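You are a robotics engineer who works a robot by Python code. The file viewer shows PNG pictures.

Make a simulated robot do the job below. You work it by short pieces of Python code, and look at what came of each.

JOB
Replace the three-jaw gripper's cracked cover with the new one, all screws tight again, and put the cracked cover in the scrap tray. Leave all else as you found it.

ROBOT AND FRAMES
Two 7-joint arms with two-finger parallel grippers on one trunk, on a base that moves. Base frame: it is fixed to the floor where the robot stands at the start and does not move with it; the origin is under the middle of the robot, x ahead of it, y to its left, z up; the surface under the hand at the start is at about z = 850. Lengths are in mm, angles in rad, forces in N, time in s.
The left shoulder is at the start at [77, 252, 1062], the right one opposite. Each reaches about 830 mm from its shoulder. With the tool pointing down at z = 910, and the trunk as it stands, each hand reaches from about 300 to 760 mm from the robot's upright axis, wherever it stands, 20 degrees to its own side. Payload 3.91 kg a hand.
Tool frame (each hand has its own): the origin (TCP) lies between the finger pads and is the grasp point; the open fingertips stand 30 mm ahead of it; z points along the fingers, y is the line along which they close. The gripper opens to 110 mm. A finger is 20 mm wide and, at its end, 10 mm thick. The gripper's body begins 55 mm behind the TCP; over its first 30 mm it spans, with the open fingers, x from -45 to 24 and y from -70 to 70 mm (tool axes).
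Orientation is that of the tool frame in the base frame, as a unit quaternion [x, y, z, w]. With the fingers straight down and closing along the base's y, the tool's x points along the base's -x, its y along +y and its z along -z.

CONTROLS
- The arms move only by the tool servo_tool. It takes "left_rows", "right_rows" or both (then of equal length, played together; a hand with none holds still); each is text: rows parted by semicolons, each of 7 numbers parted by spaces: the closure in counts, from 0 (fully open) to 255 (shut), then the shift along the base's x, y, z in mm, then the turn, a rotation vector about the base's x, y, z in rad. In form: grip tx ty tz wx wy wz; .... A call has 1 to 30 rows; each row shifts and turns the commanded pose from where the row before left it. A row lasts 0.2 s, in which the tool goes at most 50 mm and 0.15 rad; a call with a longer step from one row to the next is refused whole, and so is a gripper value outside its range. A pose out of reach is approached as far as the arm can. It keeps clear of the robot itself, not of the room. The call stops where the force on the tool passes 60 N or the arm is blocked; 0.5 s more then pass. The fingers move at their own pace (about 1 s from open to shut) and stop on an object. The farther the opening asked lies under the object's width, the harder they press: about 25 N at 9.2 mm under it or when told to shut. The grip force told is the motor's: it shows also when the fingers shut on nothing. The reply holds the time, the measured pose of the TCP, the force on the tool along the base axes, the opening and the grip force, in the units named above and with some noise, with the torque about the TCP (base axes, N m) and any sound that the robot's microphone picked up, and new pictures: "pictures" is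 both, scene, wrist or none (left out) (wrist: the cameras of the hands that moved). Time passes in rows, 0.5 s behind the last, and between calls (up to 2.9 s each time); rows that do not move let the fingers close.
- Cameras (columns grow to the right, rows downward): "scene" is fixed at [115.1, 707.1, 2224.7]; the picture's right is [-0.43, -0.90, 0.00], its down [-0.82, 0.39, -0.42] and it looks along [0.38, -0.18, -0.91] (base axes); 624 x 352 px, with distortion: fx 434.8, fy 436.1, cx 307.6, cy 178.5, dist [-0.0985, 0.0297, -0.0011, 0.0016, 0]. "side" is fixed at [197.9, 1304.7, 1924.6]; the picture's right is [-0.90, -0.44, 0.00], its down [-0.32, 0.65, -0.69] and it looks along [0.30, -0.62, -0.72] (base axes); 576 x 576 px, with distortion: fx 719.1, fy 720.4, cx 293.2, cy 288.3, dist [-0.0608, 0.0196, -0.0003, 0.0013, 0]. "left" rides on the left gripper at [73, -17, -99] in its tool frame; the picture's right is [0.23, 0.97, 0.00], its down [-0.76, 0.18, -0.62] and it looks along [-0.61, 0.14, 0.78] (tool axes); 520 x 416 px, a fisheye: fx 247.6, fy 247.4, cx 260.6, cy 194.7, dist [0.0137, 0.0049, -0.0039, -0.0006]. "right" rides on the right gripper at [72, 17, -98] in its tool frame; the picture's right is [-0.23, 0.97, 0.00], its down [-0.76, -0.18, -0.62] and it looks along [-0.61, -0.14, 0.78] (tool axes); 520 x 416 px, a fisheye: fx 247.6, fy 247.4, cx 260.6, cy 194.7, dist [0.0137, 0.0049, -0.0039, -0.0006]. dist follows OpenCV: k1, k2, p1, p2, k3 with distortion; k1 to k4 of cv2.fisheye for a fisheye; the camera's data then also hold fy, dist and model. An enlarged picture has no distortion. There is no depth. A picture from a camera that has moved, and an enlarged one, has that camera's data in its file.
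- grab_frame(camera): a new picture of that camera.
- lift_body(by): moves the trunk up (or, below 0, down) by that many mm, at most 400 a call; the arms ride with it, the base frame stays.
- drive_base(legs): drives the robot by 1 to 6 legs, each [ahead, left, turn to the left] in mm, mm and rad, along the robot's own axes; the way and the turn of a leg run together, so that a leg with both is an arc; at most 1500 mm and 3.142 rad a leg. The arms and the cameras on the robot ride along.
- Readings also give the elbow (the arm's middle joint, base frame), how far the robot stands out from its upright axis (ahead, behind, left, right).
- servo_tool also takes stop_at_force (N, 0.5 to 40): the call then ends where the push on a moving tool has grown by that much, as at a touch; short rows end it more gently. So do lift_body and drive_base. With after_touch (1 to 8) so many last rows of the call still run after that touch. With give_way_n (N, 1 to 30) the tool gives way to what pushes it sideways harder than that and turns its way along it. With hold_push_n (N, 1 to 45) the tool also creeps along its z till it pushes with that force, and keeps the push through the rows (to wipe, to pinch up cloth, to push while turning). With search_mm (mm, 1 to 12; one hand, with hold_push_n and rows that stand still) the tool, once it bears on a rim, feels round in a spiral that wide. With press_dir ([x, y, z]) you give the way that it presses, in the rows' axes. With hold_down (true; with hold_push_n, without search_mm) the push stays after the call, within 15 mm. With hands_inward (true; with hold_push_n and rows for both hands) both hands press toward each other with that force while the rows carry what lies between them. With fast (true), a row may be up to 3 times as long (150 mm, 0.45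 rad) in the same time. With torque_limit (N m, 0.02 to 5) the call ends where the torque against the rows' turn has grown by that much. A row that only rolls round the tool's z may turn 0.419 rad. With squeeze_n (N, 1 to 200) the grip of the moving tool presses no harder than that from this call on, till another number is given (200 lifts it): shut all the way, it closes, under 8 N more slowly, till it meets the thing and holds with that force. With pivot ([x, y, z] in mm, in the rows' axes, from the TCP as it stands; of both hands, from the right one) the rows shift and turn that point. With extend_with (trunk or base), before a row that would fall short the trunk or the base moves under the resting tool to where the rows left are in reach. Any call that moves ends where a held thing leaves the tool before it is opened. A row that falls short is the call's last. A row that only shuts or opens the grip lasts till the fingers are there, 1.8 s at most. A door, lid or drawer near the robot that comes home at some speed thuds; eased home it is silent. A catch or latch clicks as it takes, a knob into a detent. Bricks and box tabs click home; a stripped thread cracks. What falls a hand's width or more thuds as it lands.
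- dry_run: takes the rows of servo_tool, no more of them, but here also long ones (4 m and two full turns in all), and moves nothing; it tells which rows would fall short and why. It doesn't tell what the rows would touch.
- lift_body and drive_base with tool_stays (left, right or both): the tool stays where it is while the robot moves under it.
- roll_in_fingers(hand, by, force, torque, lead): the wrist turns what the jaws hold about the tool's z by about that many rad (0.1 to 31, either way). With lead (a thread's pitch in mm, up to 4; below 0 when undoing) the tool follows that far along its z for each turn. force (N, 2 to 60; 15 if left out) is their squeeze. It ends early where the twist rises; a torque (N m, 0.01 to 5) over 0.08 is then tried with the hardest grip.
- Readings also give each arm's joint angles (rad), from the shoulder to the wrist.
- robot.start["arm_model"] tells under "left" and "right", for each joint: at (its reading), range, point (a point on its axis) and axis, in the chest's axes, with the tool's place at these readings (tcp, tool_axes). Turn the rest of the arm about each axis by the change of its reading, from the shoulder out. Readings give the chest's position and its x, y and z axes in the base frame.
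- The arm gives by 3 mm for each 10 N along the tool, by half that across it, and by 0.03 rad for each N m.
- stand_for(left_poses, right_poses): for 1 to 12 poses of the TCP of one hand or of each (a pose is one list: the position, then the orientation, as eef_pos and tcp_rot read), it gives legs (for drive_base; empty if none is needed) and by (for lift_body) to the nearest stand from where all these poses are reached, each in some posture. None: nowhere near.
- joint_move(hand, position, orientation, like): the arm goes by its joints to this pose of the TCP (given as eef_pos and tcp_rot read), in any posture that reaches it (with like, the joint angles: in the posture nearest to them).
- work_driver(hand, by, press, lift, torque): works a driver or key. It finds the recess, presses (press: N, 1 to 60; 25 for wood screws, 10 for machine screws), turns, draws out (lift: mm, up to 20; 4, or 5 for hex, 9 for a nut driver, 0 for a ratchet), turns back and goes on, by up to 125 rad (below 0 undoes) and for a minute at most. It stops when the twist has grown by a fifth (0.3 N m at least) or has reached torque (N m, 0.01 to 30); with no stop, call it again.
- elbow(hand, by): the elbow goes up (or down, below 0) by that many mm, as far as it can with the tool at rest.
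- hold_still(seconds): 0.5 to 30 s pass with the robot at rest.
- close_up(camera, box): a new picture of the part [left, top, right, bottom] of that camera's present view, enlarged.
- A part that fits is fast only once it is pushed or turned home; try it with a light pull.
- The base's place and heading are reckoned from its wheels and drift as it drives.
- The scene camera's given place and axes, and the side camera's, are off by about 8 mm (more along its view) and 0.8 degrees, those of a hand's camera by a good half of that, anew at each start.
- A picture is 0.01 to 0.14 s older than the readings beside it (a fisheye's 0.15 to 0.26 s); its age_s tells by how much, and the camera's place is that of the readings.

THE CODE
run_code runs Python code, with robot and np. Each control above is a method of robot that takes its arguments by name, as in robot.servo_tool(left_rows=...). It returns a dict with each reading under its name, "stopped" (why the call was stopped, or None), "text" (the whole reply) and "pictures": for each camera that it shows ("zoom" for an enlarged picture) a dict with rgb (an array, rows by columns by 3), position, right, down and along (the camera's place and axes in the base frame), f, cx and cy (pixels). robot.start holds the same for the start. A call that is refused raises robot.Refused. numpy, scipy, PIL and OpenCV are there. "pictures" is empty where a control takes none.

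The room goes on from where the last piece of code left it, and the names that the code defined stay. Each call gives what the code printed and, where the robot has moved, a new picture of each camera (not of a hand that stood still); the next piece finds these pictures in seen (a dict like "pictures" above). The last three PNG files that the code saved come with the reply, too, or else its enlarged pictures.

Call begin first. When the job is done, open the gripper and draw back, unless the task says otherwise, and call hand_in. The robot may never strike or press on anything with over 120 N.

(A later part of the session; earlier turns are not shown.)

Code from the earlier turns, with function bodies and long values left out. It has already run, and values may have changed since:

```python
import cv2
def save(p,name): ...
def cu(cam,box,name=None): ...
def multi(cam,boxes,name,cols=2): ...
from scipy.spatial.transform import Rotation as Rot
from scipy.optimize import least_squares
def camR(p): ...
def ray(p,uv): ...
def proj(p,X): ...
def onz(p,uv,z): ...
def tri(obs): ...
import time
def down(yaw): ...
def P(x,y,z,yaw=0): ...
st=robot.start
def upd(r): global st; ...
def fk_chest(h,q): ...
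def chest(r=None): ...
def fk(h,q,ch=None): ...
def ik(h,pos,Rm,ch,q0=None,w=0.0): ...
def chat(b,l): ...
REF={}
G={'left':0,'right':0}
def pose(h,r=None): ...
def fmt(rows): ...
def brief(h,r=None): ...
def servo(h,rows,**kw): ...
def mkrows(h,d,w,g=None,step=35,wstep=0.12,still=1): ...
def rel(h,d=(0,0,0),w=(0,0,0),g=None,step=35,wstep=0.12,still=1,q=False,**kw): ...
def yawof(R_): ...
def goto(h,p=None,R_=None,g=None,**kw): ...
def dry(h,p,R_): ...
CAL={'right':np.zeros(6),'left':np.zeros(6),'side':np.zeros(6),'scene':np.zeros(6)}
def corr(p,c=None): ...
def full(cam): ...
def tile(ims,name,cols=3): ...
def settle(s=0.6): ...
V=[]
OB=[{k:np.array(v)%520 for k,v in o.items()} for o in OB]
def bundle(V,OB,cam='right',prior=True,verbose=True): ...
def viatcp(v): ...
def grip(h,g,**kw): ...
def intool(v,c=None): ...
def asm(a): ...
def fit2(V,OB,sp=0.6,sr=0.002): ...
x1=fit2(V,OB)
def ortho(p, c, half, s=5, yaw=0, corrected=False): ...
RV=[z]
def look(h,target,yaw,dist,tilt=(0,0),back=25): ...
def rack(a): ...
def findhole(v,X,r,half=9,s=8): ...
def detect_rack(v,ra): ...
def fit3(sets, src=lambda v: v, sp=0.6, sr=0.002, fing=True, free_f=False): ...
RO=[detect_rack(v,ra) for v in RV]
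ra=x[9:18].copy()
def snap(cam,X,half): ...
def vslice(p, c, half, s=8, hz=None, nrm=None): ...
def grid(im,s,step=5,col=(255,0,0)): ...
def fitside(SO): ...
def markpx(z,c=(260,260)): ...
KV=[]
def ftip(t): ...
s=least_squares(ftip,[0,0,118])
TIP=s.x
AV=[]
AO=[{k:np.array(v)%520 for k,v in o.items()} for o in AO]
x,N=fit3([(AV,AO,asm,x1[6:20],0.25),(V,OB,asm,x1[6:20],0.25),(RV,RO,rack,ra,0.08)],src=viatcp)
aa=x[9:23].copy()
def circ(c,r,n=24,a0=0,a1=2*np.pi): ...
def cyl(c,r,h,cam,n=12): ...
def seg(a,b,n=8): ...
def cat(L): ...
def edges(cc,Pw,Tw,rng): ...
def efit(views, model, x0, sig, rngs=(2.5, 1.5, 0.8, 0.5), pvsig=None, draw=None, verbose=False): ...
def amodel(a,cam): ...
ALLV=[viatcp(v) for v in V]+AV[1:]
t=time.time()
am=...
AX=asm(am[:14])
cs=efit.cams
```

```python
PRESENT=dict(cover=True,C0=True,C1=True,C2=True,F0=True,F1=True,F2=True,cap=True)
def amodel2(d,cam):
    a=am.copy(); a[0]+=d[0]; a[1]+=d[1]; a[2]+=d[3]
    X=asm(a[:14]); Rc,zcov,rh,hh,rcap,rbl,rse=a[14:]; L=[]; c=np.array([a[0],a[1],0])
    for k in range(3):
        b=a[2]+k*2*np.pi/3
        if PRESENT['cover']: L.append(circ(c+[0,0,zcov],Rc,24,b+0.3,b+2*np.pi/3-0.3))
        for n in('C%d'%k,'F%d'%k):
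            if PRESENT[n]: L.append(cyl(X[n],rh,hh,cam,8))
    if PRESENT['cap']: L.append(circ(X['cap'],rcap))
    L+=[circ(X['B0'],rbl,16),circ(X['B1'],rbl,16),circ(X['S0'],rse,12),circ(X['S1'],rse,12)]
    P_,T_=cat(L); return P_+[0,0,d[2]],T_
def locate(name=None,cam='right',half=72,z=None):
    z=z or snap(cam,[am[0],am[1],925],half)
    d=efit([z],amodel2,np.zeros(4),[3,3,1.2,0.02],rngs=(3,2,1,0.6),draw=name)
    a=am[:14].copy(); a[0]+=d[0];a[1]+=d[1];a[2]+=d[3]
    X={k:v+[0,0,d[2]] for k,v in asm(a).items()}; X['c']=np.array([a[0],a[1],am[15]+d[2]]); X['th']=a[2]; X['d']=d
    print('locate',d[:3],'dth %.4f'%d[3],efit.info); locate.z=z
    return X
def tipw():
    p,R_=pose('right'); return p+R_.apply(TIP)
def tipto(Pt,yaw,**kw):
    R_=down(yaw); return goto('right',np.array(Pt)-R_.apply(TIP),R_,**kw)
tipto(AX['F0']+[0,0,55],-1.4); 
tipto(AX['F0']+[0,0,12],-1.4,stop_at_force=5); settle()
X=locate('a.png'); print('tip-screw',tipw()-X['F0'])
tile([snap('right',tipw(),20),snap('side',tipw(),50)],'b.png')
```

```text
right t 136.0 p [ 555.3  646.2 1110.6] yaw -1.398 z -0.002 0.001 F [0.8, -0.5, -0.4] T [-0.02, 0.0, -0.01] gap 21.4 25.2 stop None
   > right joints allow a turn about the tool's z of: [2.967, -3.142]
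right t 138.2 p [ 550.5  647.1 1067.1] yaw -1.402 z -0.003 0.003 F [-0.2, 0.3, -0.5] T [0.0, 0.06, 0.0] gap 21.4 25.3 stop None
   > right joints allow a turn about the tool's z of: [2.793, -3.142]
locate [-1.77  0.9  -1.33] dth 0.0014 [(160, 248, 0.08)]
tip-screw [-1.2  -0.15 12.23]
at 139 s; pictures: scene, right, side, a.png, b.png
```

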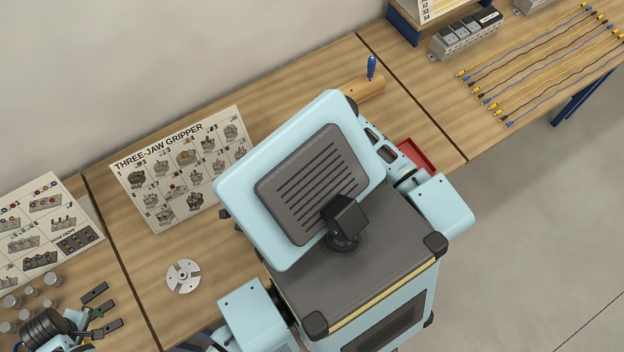

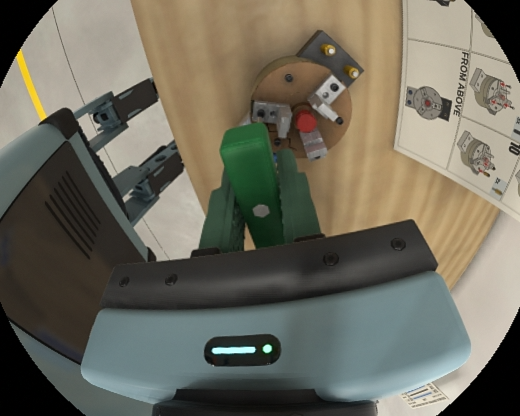

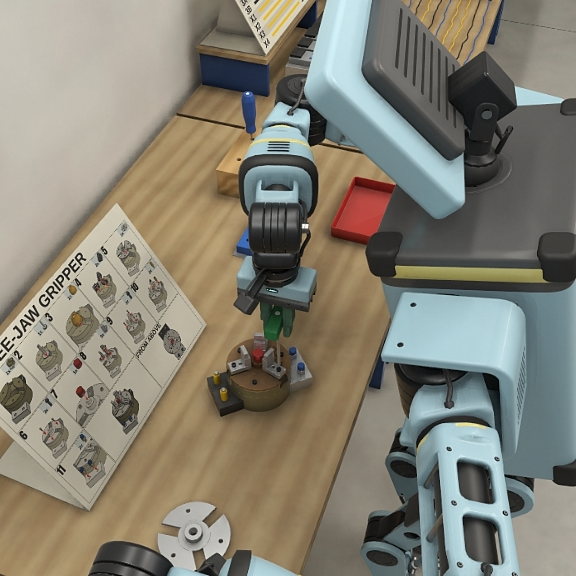

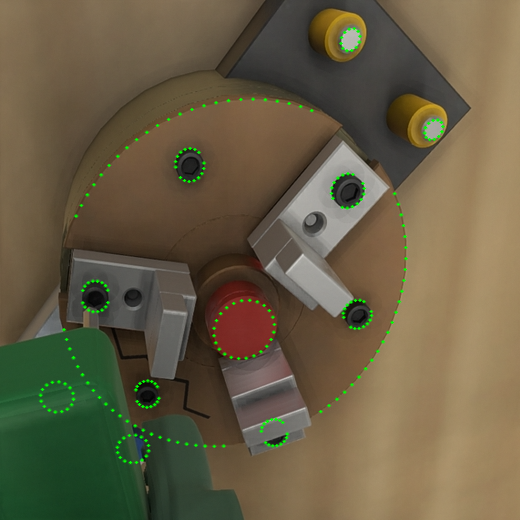

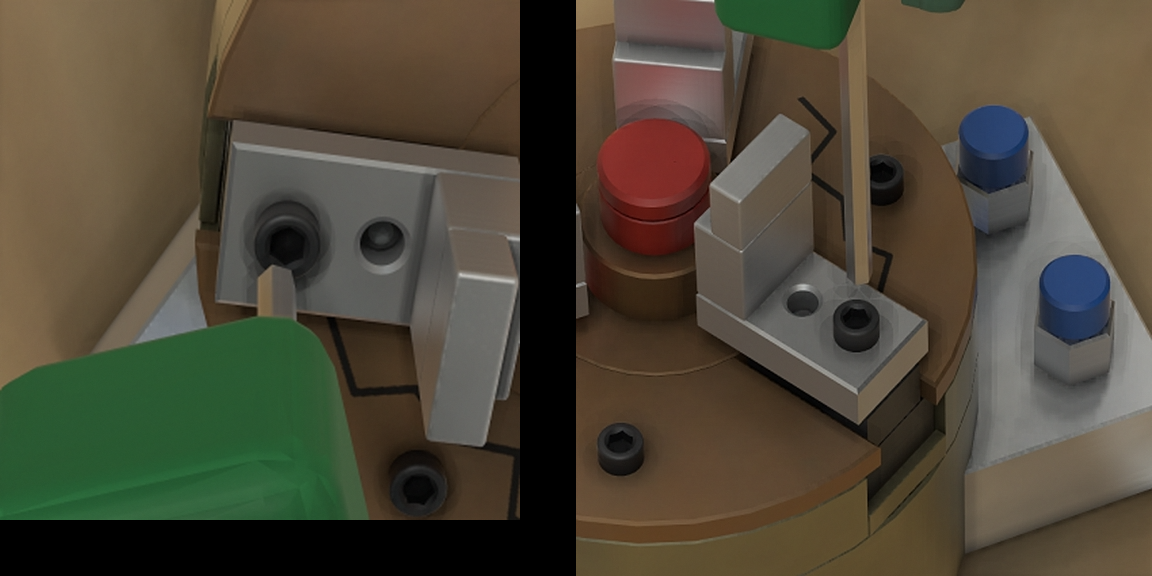

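```python
def aimtip(n,h=6,dz=0,name=None):
    for i in range(3):
        X=locate(name); e=X[n]+[0,0,h+dz]-tipw(); print('  err',e)
        if np.linalg.norm(e[:2])<0.7 and abs(e[2])<2: break
        rel('right',e,still=2,q=True,step=10); settle(0.5)
    return X
X=aimtip('F0'); brief('right')
t=time.time()
r=upd(robot.work_driver(hand='right',by=-6.3,press=10,lift=5,torque=5)); brief('right'); print(time.time()-t)
settle(); X=locate('a.png'); print('tip-screw',tipw()-X['F0'])
tile([snap('right',tipw(),20),snap('side',tipw(),50)],'b.png')
```

```text
locate [-1.78  0.9  -1.31] dth 0.0014 [(161, 248, 0.09)]
  err [ 1.2   0.16 -6.21]
locate [-0.62 -0.02 -0.43] dth 0.0013 [(157, 248, 0.08)]
  err [-0.24  0.84 -0.03]
locate [-1.02  1.21 -0.35] dth 0.0012 [(154, 248, 0.08)]
  err [ 0.15 -0.53  0.36]
right t 141.1 p [ 552.3  648.1 1061.2] yaw -1.402 z -0.003 0.003 F [0.2, 0.6, -0.4] T [-0.02, -0.01, 0.04] gap 21.4 25.3 stop None
right t 198.2 p [ 550.   647.1 1058.8] yaw 1.274 z 0.014 0.018 F [-0.4, -0.8, -0.4] T [0.01, 0.04, 0.0] gap 21.4 25.2 stop None
   > turned: -1.571
195.88579535484314
locate [-1.33  0.11  0.83] dth -0.0025 [(140, 248, 0.09)]
tip-screw [0.59 0.81 2.27]
at 199 s; pictures: scene, right, side, a.png, b.png
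```

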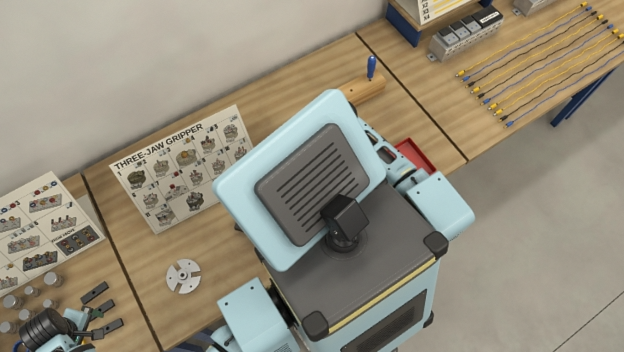

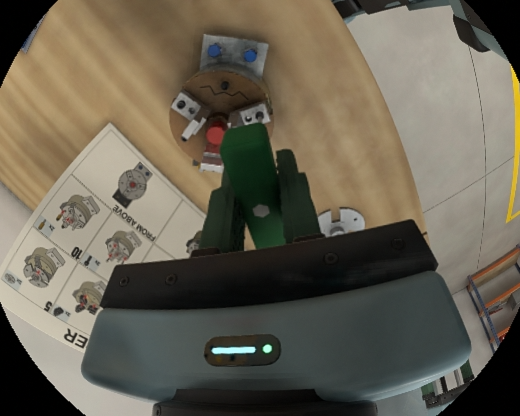

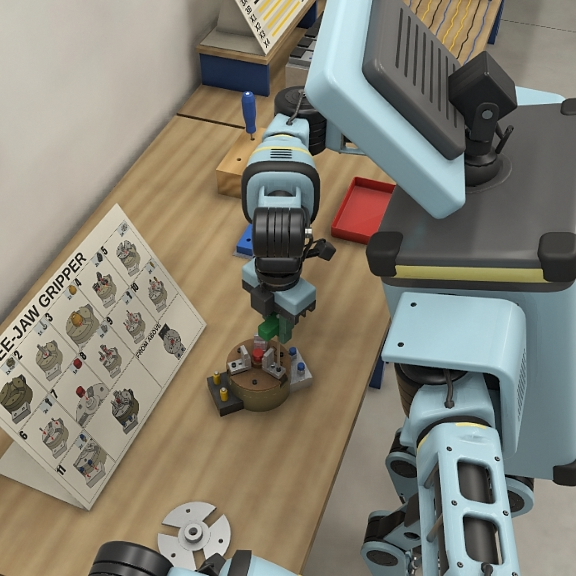

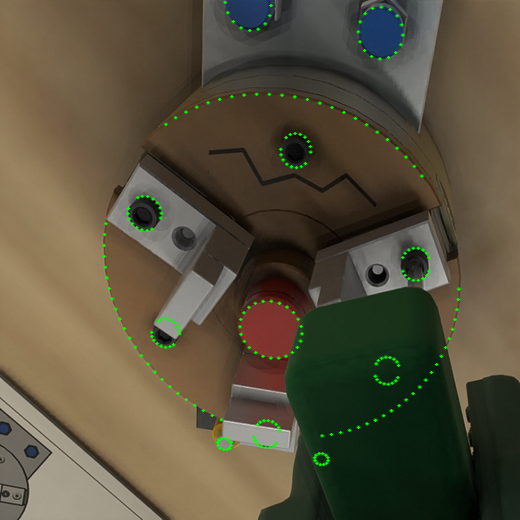

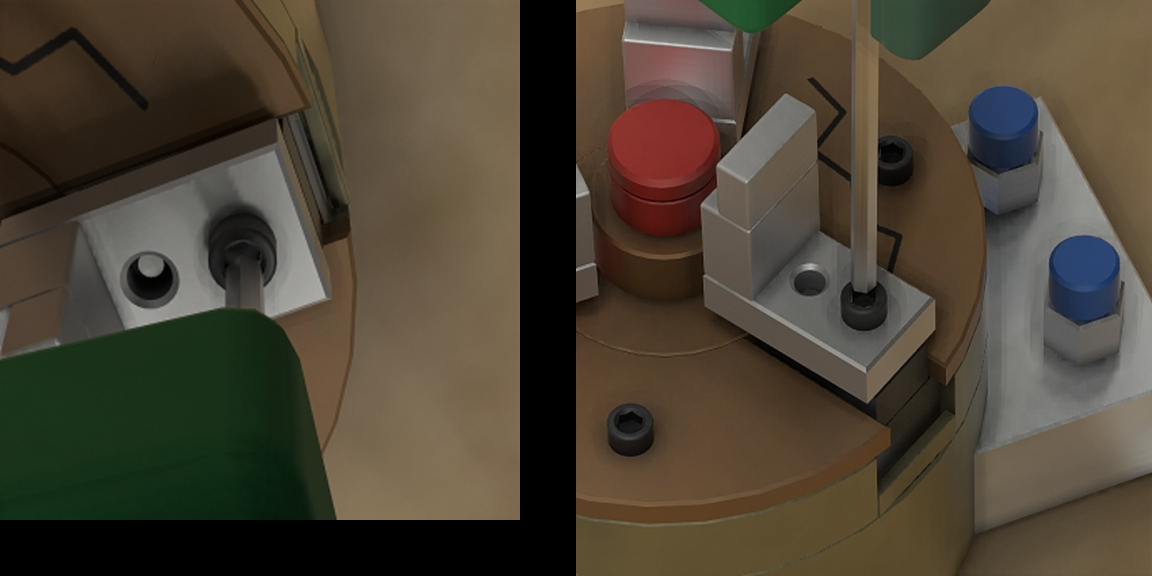

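```python
rel('right',[0,0,12],step=10,q=True)
tipto(AX['F0']+[0,0,22],1.2,q=True)
tipto(AX['F0']+[0,25,45],-1.4,q=True); settle()
X=locate(); z=snap('right',X['F0'],14)
def enh(im,g=0.55): 
    return (255*np.clip(np.asarray(im)/160.,0,1)**g).astype(np.uint8)
def cam_as(c): 
    c=dict(c); c['cam']='none'; return c
CAL['none']=np.zeros(6)
ims=[enh(ortho(cam_as(cs[2]),AX['F0'],8,25)),enh(ortho(z,X['F0'],8,25))]
p,R_=pose('right'); z2=snap('right',tipw(),8)
ims.append(enh(ortho(z2,tipw(),8,25,yaw=yawof(R_))))
tile([grid(i,25,2) for i in ims],'a.png'); brief('right')
```

```text
locate [-1.65  0.49 -0.59] dth -0.0006 [(146, 248, 0.07)]
right t 205.7 p [ 549.9  672.2 1101.5] yaw -1.398 z 0.005 0.006 F [0.4, -0.4, -0.2] T [0.01, 0.0, 0.0] gap 21.4 24.7 stop None
at 206 s; pictures: scene, right, side, a.png
```

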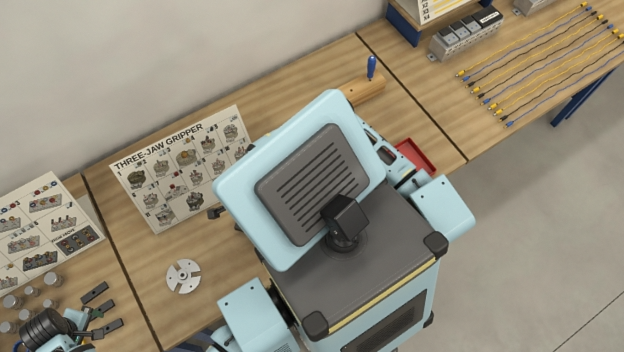

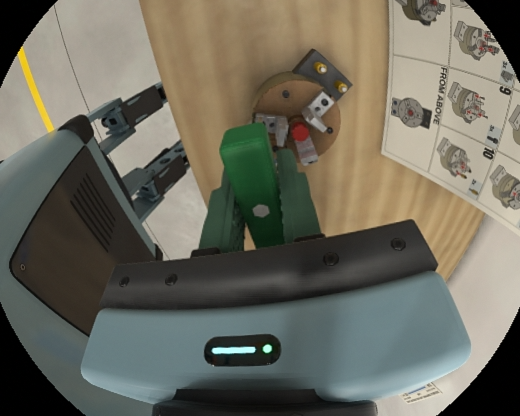

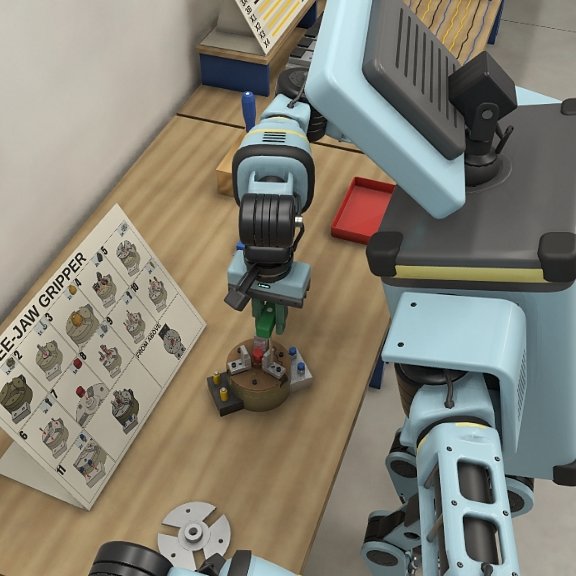

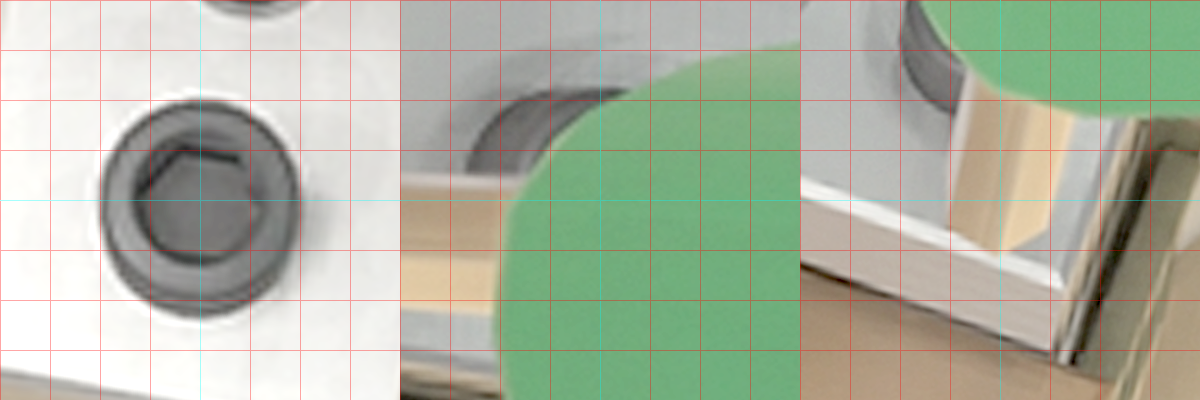

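```python
tipto(AX['F0']+[5,-30,45],-1.4,q=True); settle()
X=locate(); z=snap('right',X['F0'],14)
zs=snap('side',X['F0'],25)
ims=[enh(ortho(cam_as(cs[2]),AX['F0'],8,25)),enh(ortho(z,X['F0'],8,25)),enh(ortho(REF['side_asm'],AX['F0'],8,25)),enh(ortho(zs,AX['F0'],8,25))]
tile([grid(i,25,2) for i in ims],'a.png',2); brief('right')
p,R_=pose('right'); z2=snap('right',tipw(),8); save(z2,'b.png')
```

```text
locate [-1.69  1.64 -0.29] dth 0.0001 [(194, 248, 0.09)]
right t 207.3 p [ 557.7  618.5 1100.5] yaw -1.397 z 0.002 -0.004 F [-0.3, -0.7, -0.7] T [-0.02, 0.0, 0.02] gap 21.4 25.1 stop None
at 207 s; pictures: scene, right, side, a.png, b.png
```

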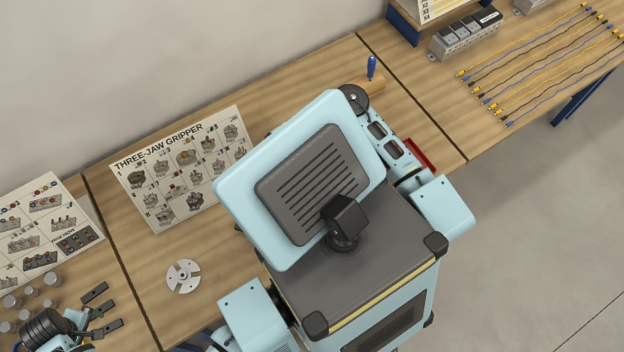

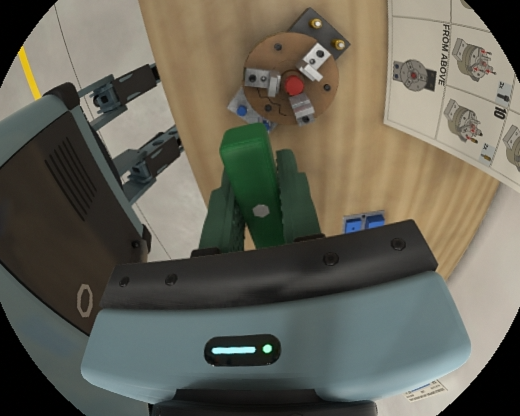

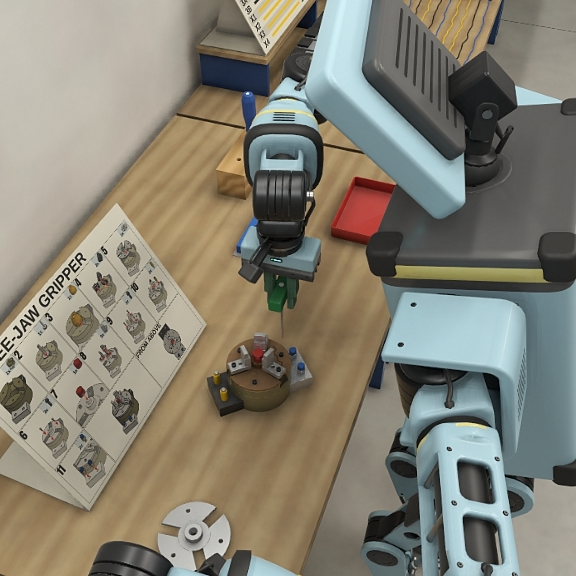

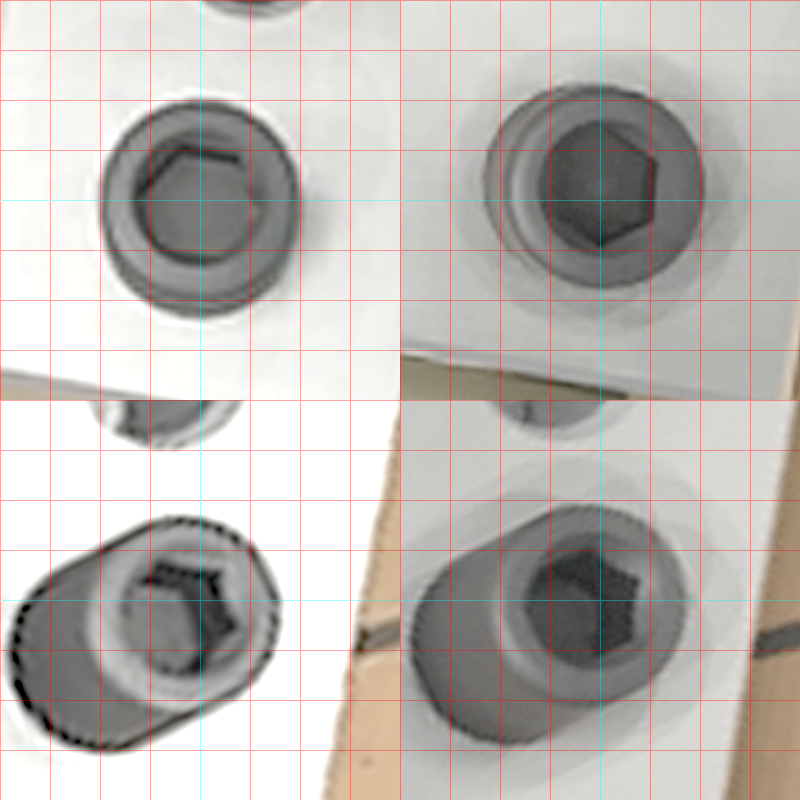

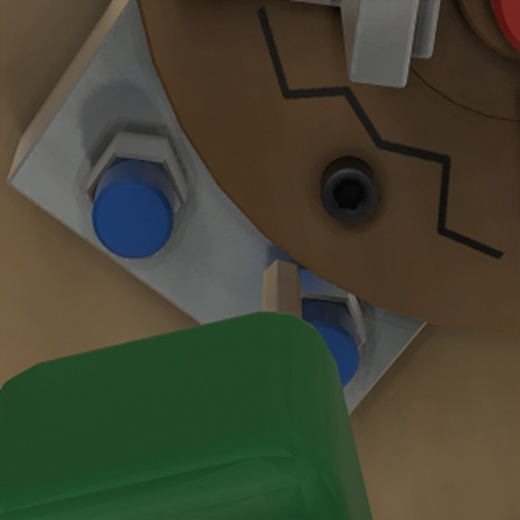

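```python
def headfit(z,X0,draw=None,h=None,rngs=(1.5,0.8,0.4)):
    d=efit([z],lambda d,cam:cyl(np.array(X0)+[d[0],d[1],0],am[16],h or am[17],cam,16),np.zeros(2),[2,2],rngs=rngs,draw=draw)
    return np.array(X0)+[d[0],d[1],0]
def hexang(z,Xc):
    cc=corr(z); g=np.log(np.asarray(z['rgb']).astype(np.float32).mean(2)+10); a=np.arange(0,360,3)*np.pi/180; F=0
    for r in (2.1,2.2,2.3,2.4):
        u=proj(cc,np.array(Xc)+r*np.stack([np.cos(a),np.sin(a),0*a],1)).astype(np.float32)
        v=cv2.remap(g,u[None,:,0],u[None,:,1],cv2.INTER_LINEAR)[0]; F+=-(v*np.exp(6j*a)).mean()
    return np.angle(F)/6,abs(F)
def showhex(z,Xc,ang):
    im=enh(ortho(z,Xc,7,25)).copy(); c=(im.shape[0]-1)/2
    for k in range(6):
        b=ang+k*np.pi/3; cv2.circle(im,(int(c-25*2.9*np.sin(b)),int(c-25*2.9*np.cos(b))),2,(0,255,0),-1)
    return im
H0=headfit(z,X['F0']); print(H0-X['F0'],hexang(z,H0)); ims=[showhex(z,H0,hexang(z,H0)[0])]
def inspect(n,yaw,dz=0):
    off=down(yaw).apply([-40,0,0]); pt=AX[n]+off; pt[2]=985
    if tipw()[2]<980: rel('right',[0,0,985-tipw()[2]],q=True)
    tipto(pt,yaw,q=True); settle()
    X=locate(); z=snap('right',X[n]+[0,0,dz],14); H=headfit(z,X[n]+[0,0,dz]); a,s=hexang(z,H); print(n,'head off',H-X[n],'hex deg %.1f'%np.degrees(a),s)
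    return a,showhex(z,H,a)
a1,im=inspect('F1',-2.6); ims.append(im)
tile(ims,'a.png')
```

```text
[ 0.48 -0.14  0.  ] (np.float64(-0.08743321189731466), np.float64(0.251505203105856))
locate [-0.04  1.82  0.31] dth 0.0009 [(210, 248, 0.1)]
F1 head off [ 0.02 -0.13  0.  ] hex deg 16.8 0.08955615537339541
at 210 s; pictures: scene, right, side, a.png
```

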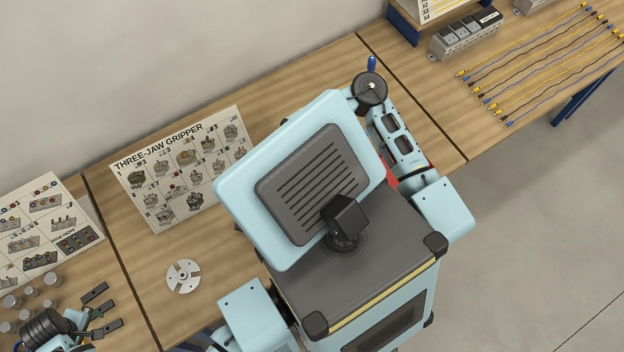

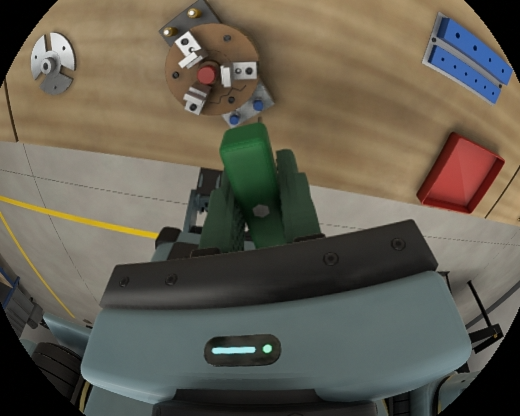

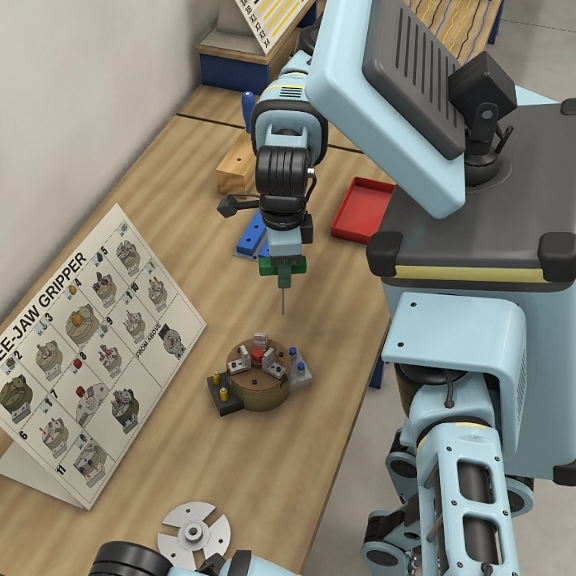

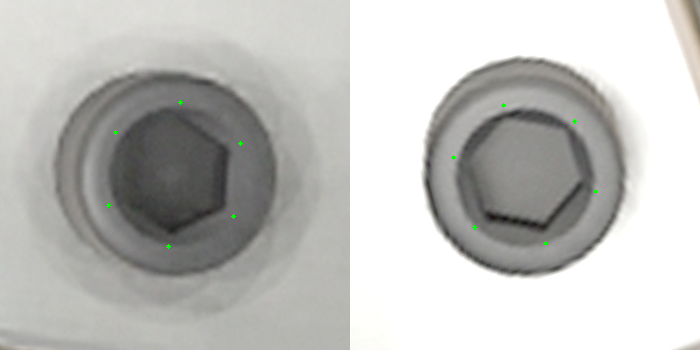

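```python
yaw=np.radians(19-180)
tipto(AX['F1']+[0,0,45],yaw,q=True); tipto(AX['F1']+[0,0,4],yaw,stop_at_force=5); settle()
def aimtip(n,h=3,dz=0,name=None,tol=0.4):
    for i in range(4):
        X=locate(name); e=X[n]+[0,0,h+dz]-tipw(); print('  err',e)
        if np.linalg.norm(e[:2])<tol and abs(e[2])<2: break
        rel('right',e*[1,1,abs(e[2])>1.5],still=2,q=True,step=10); settle(0.5)
    return X
X=aimtip('F1')
p0=tipw(); r=rel('right',[0,0,-9],step=1,stop_at_force=6,still=0); settle(0.5); brief('right'); print('tip-screw',tipw()-X['F1'])
tile([snap('right',tipw(),20),snap('side',tipw(),40)],'b.png')
```

```text
right t 213.5 p [ 609.6  595.9 1060.9] yaw -2.816 z -0.002 0.002 F [-0.2, 0.5, -0.8] T [0.0, -0.02, 0.01] gap 21.4 24.7 stop None
   > right joints allow a turn about the tool's z of: [1.92, -4.363]
locate [-0.06  0.02  0.77] dth 0.0009 [(159, 248, 0.09)]
  err [ 1.18 -0.58 -0.92]
locate [-0.82  0.08 -0.01] dth 0.0010 [(158, 248, 0.09)]
  err [-0.19  0.19 -0.81]
right t 217.6 p [ 612.7  594.9 1053.6] yaw -2.816 z -0.002 0.002 F [-0.3, 0.0, 0.4] T [-0.02, 0.0, 0.01] gap 21.4 24.6 stop stopped in row 9 (right hand): the force on the tool changed by as much as was asked; the commanded pose now lies on the row's line, as far along as the tool got
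   > right joints allow a turn about the tool's z of: [1.92, -4.363]
   > stopped in row 9 (right hand): the force on the tool changed by as much as was asked; the commanded pose now lies on the row's line, as far along as the tool got
right t 218.1 p [ 612.7  594.8 1053.6] yaw -2.816 z -0.002 0.002 F [-0.1, 0.7, -0.6] T [0.03, 0.01, -0.01] gap 21.4 24.8 stop None
tip-screw [ 2.49 -0.49 -2.29]
at 218 s; pictures: scene, right, side, b.png
```

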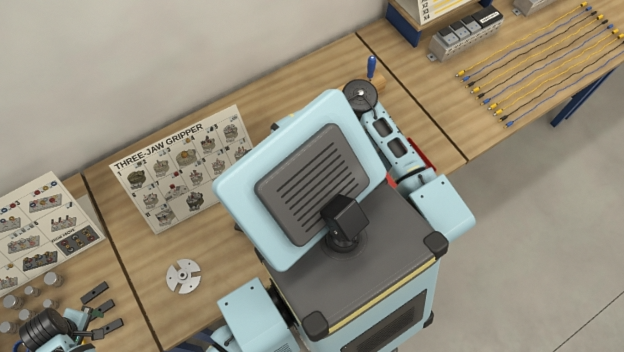

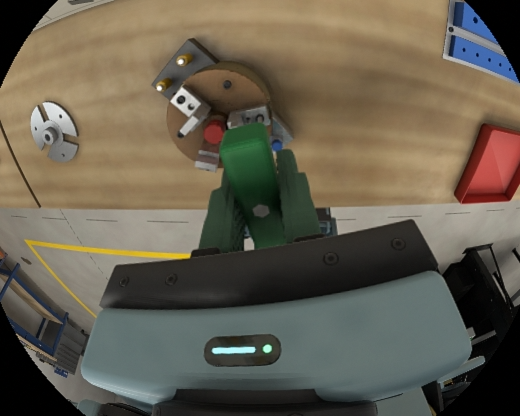

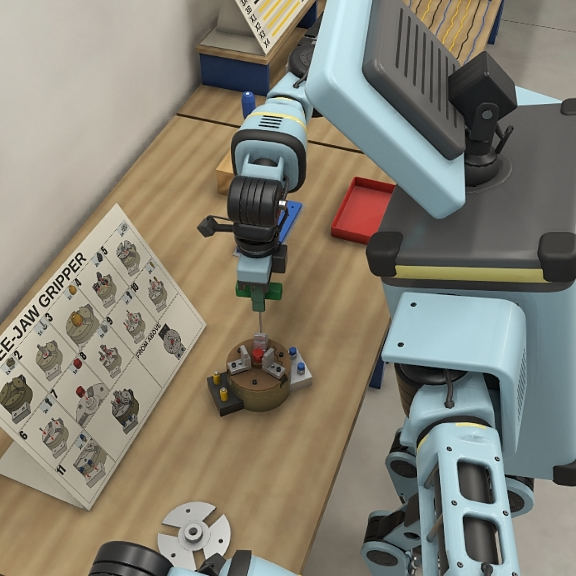

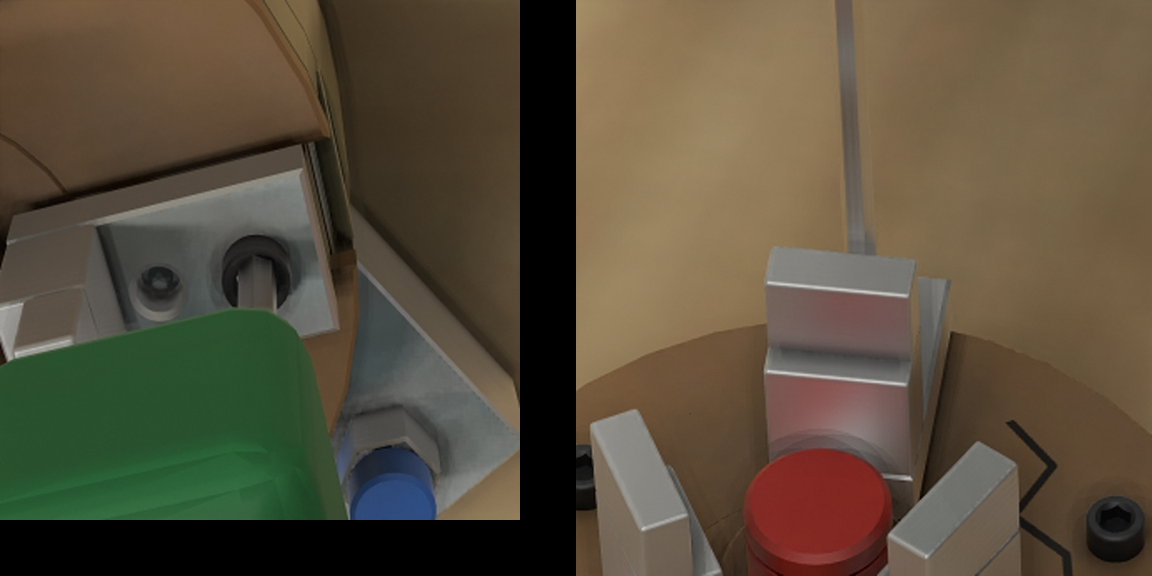

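```python
def turn(a,dz=0,n=1,still=2,**kw):
    p,R_=pose('right'); pv=down(yawof(R_)).apply(TIP)
    rows=[[G['right'],0,0,dz/n,0,0,a/n]]*n+[[G['right'],0,0,0,0,0,0]]*still
    r=servo('right',rows,pivot=[float(v) for v in pv],**kw)
    print('yaw %.3f z %.1f'%(yawof(pose('right')[1]),r['right_eef_pos'][2]),'F',r['right_wrist_force'],'T',r['right_ft_torque'],'gap',r['right_finger_gap'],r['right_finger_force'],r['stopped'] or '',[l for l in r['text'].split('\n') if 'sound' in l or 'heard' in l or 'reach' in l] or '')
    return r
turn(0,-2)
for i in range(12):
    r=turn(0.05)
    if abs(r['right_ft_torque'][2])>2.5: break
```

```text
yaw -2.816 z 1053.5 F [-0.2, 0.3, 5.0] T [-0.04, 0.01, 0.0] gap 21.4 25.2  
yaw -2.768 z 1053.5 F [0.0, -0.2, 3.8] T [-0.03, -0.02, 0.02] gap 21.4 25.3  
yaw -2.719 z 1053.5 F [-0.3, -0.4, 4.9] T [-0.03, -0.01, -0.01] gap 21.4 25.1  
yaw -2.665 z 1053.5 F [-0.4, -0.1, 4.4] T [0.02, -0.01, 0.0] gap 21.4 25.4  
yaw -2.616 z 1053.5 F [0.6, 0.3, 4.7] T [-0.06, 0.03, 0.01] gap 21.4 25.0  
yaw -2.568 z 1053.5 F [0.5, -0.2, 4.7] T [-0.05, 0.05, -0.04] gap 21.4 24.8  
yaw -2.518 z 1053.5 F [0.4, -1.4, 4.2] T [-0.04, -0.02, -0.01] gap 21.4 24.8  
yaw -2.465 z 1053.5 F [-0.9, -0.4, 5.2] T [-0.04, 0.02, 0.0] gap 21.4 24.8  
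yaw -2.424 z 1053.5 F [-0.1, 0.0, 4.6] T [-0.04, -0.01, 0.01] gap 21.4 24.8  
yaw -2.368 z 1053.5 F [0.5, -0.7, 4.4] T [-0.04, -0.06, -0.02] gap 21.4 24.9  
yaw -2.316 z 1055.6 F [0.3, -1.4, 4.6] T [-0.04, -0.05, 0.01] gap 21.4 24.8  
yaw -2.270 z 1055.6 F [0.6, -0.7, 4.2] T [-0.09, 0.01, 0.03] gap 21.4 24.7  
yaw -2.217 z 1055.6 F [0.3, -0.1, 4.8] T [-0.04, -0.02, -0.02] gap 21.4 24.9
at 227 s; pictures: scene, right, side
```

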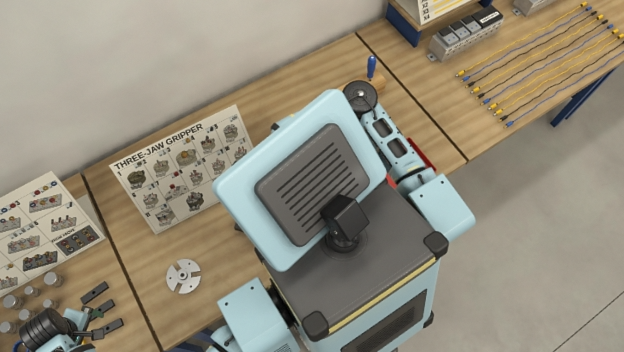

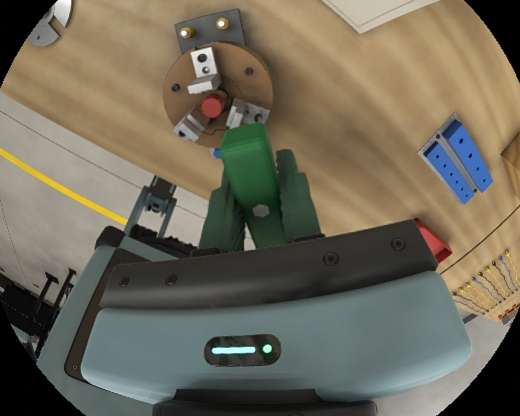

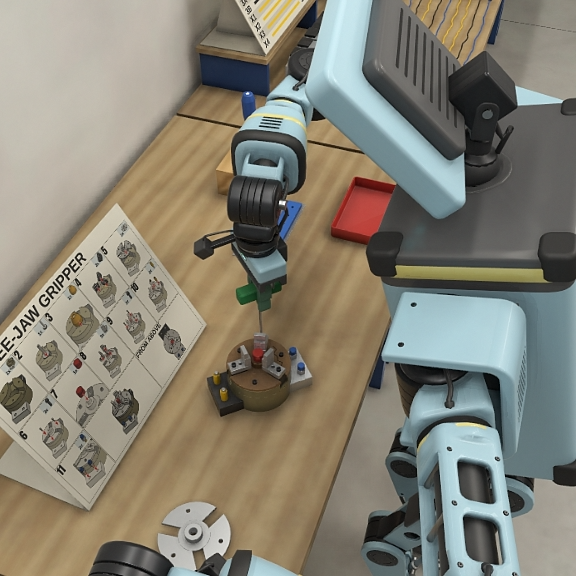

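```python
X=locate(); print('tip-screw',tipw()-X['F1']); z1=snap('right',tipw(),12)
for i in range(14):
    r=turn(0.05)
    if abs(r['right_ft_torque'][2])>2.5: break
X=locate(); print('tip-screw',tipw()-X['F1']); z2=snap('right',tipw(),12)
tile([enh(z1['rgb']),enh(z2['rgb'])],'a.png')
```

```text
locate [-1.41  0.29  0.95] dth 0.0030 [(162, 248, 0.09)]
tip-screw [ 1.03 -0.86 -1.26]
yaw -2.168 z 1055.6 F [-0.1, 0.4, 4.8] T [-0.03, 0.0, 0.0] gap 21.4 25.5  
yaw -2.115 z 1055.6 F [0.3, -0.4, 5.1] T [0.0, 0.0, -0.03] gap 21.4 25.5  
yaw -2.071 z 1055.6 F [0.0, -0.4, 4.6] T [-0.01, 0.0, -0.03] gap 21.4 25.1  
yaw -2.026 z 1053.9 F [0.6, -0.6, 4.4] T [-0.07, -0.07, 0.01] gap 21.4 24.7  
yaw -1.968 z 1053.9 F [0.7, -0.5, 4.0] T [-0.08, -0.1, -0.04] gap 21.4 24.6  
yaw -1.913 z 1053.9 F [0.8, -0.7, 4.8] T [-0.04, -0.04, -0.01] gap 21.4 24.9  
yaw -1.870 z 1053.9 F [-0.1, 1.0, 4.8] T [-0.03, -0.04, 0.04] gap 21.4 25.1  
yaw -1.822 z 1054.3 F [0.0, -1.2, 4.6] T [-0.08, -0.02, 0.03] gap 21.4 25.3  
yaw -1.768 z 1053.9 F [-0.1, -0.6, 5.3] T [0.01, 0.02, 0.03] gap 21.4 24.7  
yaw -1.717 z 1053.9 F [0.5, -0.3, 5.7] T [-0.05, 0.03, 0.0] gap 21.4 24.7  
yaw -1.668 z 1053.9 F [0.1, -1.2, 5.0] T [-0.07, -0.01, 0.02] gap 21.4 25.2  
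yaw -1.616 z 1053.9 F [-0.1, -0.3, 4.6] T [-0.04, -0.01, -0.01] gap 21.4 25.3  
yaw -1.568 z 1053.9 F [-0.4, -0.2, 5.1] T [-0.06, 0.08, -0.01] gap 21.4 25.3  
yaw -1.524 z 1055.0 F [0.2, -2.5, 5.3] T [-0.17, -0.04, 0.02] gap 21.4 25.2  
locate [-0.37  0.77  0.3 ] dth 0.0003 [(186, 248, 0.1)]
tip-screw [ 1.25 -0.9  -1.21]
at 237 s; pictures: scene, right, side, a.png
```

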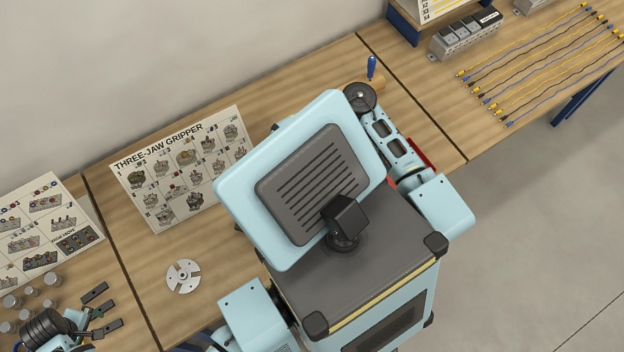

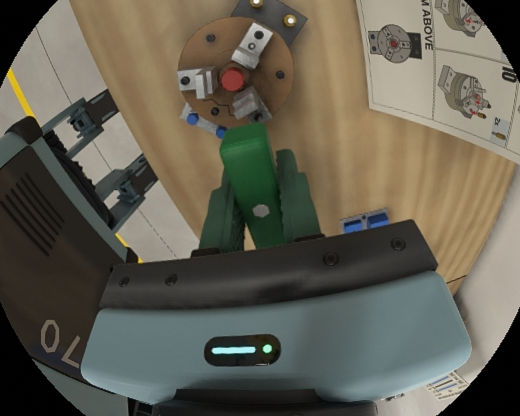

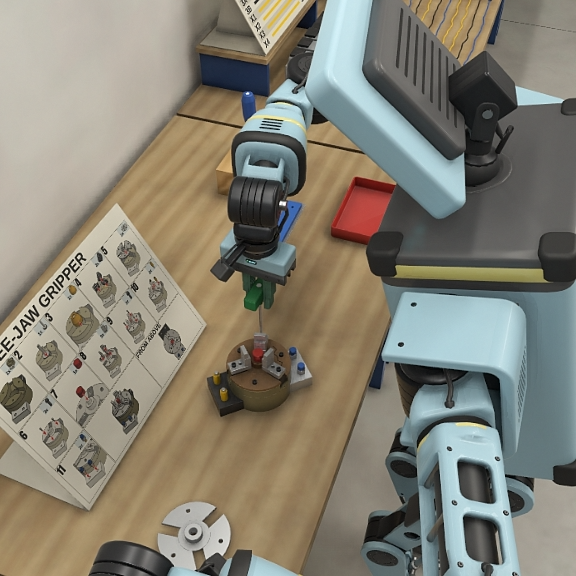

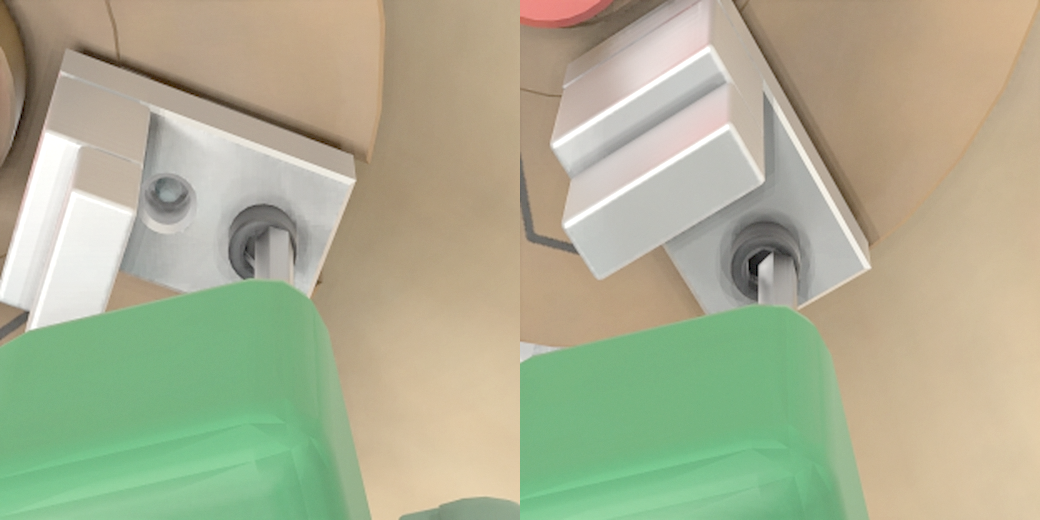

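```python
rel('right',[0,0,14],step=5,q=True); settle(0.5)
def fixedcam(z,p,R_):
    z=dict(z); z['tcp']=(p,R_); return viatcp(z)
pc,Rc=pose('right'); pc=pc.copy()
def truepos():
    z=snap('right',[am[0],am[1],925],66); z=fixedcam(z,pc,Rc)
    d=efit([z],amodel2,truepos.d,[3,3,3,0.02],rngs=(3,1.5,0.6)); truepos.d=d; return -d[:3]
truepos.d=np.zeros(4)
t0=truepos(); r0=pose('right')[0]; cum=np.zeros(3)
for d,kw in [((0,0,0),{}),((-1,0,0),{}),((0,1,0),{}),((0,0,-1),{}),((0,0,-3),dict(stop_at_force=5)),((0,0,3),{}),((0.5,0,0),{}),((0,0,0),{}),((0,-0.5,0),{})]:
    rel('right',d,step=1,still=2,q=True,**kw); cum+=d; pc+=d
    print(d,'cmd',cum,'reading',pose('right')[0]-r0,'vision',cum+truepos()-t0)
```

```text
(0, 0, 0) cmd [0. 0. 0.] reading [ 0.   0.  -0.1] vision [-0.06  0.01 -0.13]
(-1, 0, 0) cmd [-1.  0.  0.] reading [ 0.3 -1.5  0.8] vision [-0.46 -0.92 -0.38]
(0, 1, 0) cmd [-1.  1.  0.] reading [-1.   0.  -0.3] vision [-0.93  0.41 -0.44]
(0, 0, -1) cmd [-1.  1. -1.] reading [-1.  -0.1 -0.5] vision [-0.93  0.44 -0.6 ]
(0, 0, -3) cmd [-1.  1. -4.] reading [ 0.3  0.3 -3.5] vision [-0.73  0.43 -3.8 ]
(0, 0, 3) cmd [-1.  1. -1.] reading [-1.4  1.4 -1.1] vision [-0.76  0.42 -1.38]
(0.5, 0, 0) cmd [-0.5  1.  -1. ] reading [-1.5  1.4 -1.2] vision [-0.79  0.43 -1.48]
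(0, 0, 0) cmd [-0.5  1.  -1. ] reading [-1.5  1.4 -1.2] vision [-0.83  0.44 -1.52]
(0, -0.5, 0) cmd [-0.5  0.5 -1. ] reading [-0.6  0.2 -1.2] vision [ 0.12  0.01 -1.65]
at 246 s; pictures: scene, right, side, 420_zoom.png, 423_zoom.png, 426_zoom.png
```

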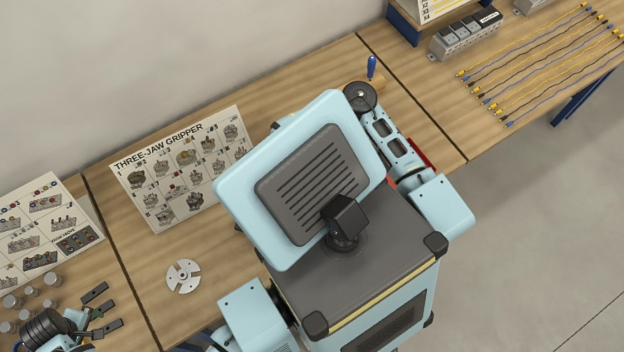

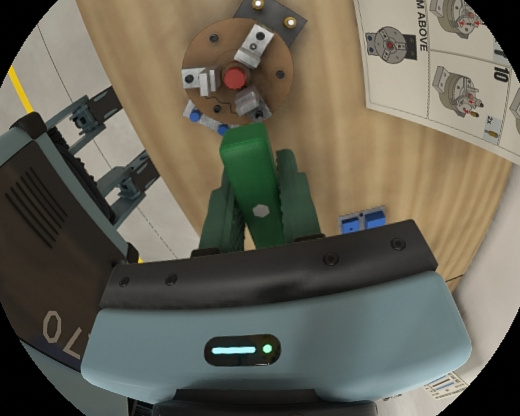

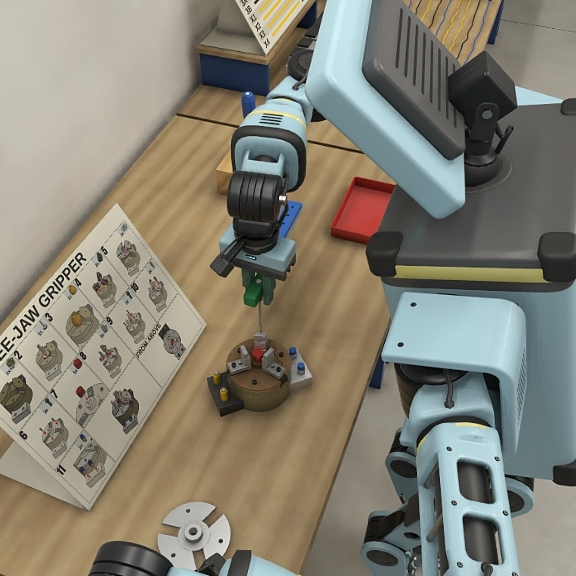

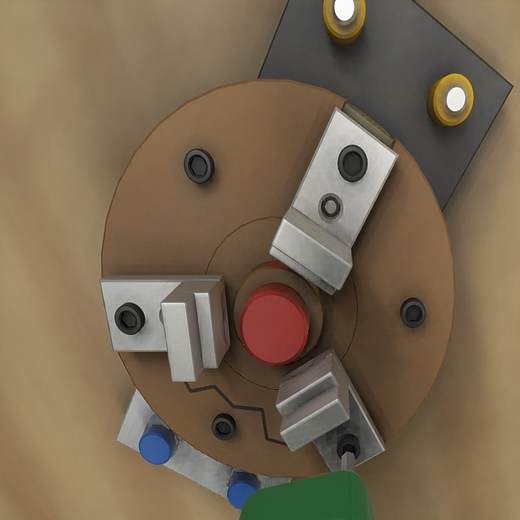

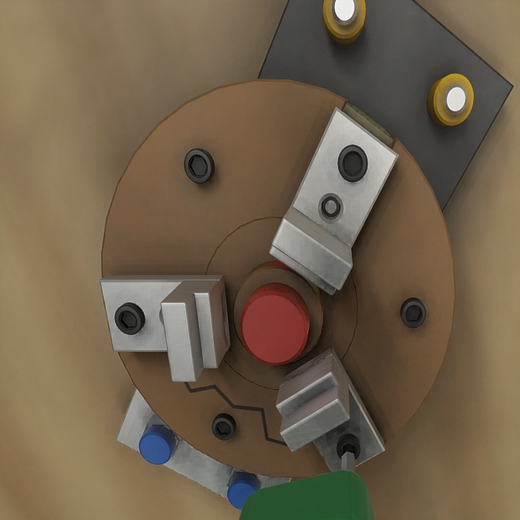

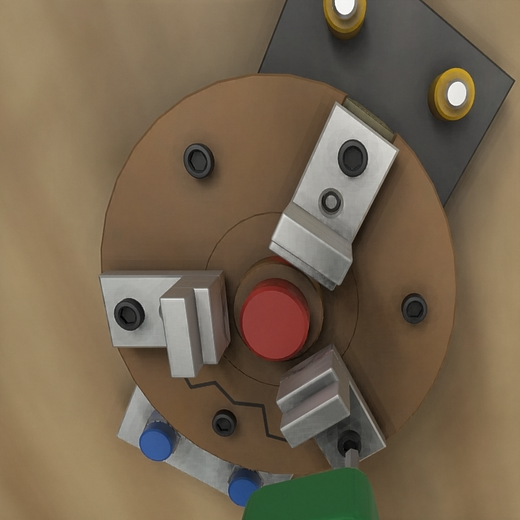

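```python
TIP=np.array([1.15,-0.48,118.0])
def yawto(y):
    # roll about the tip to an (unwrapped) yaw
    cur=unyaw(); rel('right',w=[0,0,y-cur],wstep=0.35,q=True,pivot=[float(v) for v in down(cur).apply(TIP)])
def unyaw(h='right'):
    y=yawof(pose(h)[1]); q7=st[h+'_joint angles'][6]; guess=-q7-1.5
    return y+2*np.pi*round((guess-y)/2/np.pi)
print(unyaw())
yaw=np.radians(19-240)
rel('right',w=[0,0,yaw-unyaw()],q=True); print(unyaw())
tipto(AX['F1']+[0,0,4],yaw,stop_at_force=5); settle()
X=aimtip('F1',h=2.5,tol=0.6)
def seat(h='right',push=8,search=2,n=5):
    r=servo(h,[[G[h],0,0,0,0,0,0]]*n,hold_push_n=push,search_mm=search); brief(h); return r
r=seat()
X=locate(); print('tip-screw',tipw()-X['F1']); z2=snap('right',tipw(),12); save(enh(z2['rgb']),'a.png')
```

```text
-1.5142286574234933
-3.8565547068839123
right t 250.8 p [ 611.5  595.7 1059.4] yaw 2.427 z -0.004 -0.000 F [0.9, 0.0, -0.8] T [-0.04, -0.02, 0.0] gap 21.4 25.1 stop None
   > right joints allow a turn about the tool's z of: [0.524, -5.411]
locate [-0.85 -0.67 -0.21] dth -0.0000 [(153, 248, 0.07)]
  err [-1.56  0.24 -2.06]
locate [-0.37  0.89 -0.84] dth 0.0018 [(154, 248, 0.07)]
  err [0.8  0.33 0.31]
locate [-1.01 -0.94 -0.51] dth -0.0002 [(158, 248, 0.07)]
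  err [-0.22  0.78  0.54]
locate [ 0.34  0.28 -1.42] dth 0.0016 [(153, 248, 0.08)]
  err [ 0.2  -0.68  0.23]
right t 273.5 p [ 608.7  597.6 1051.2] yaw 2.411 z 0.006 -0.002 F [-0.7, -1.0, 6.6] T [-0.14, -0.05, 0.02] gap 21.4 25.1 stop None
   > right joints allow a turn about the tool's z of: [0.873, -5.411]
   > the right tool went since the first touch: [-0.5, 0.4, -0.1]
locate [-1.2  -0.01 -0.84] dth -0.0035 [(149, 248, 0.08)]
tip-screw [ 0.63  0.83 -2.69]
at 274 s; pictures: scene, right, side, a.png
```

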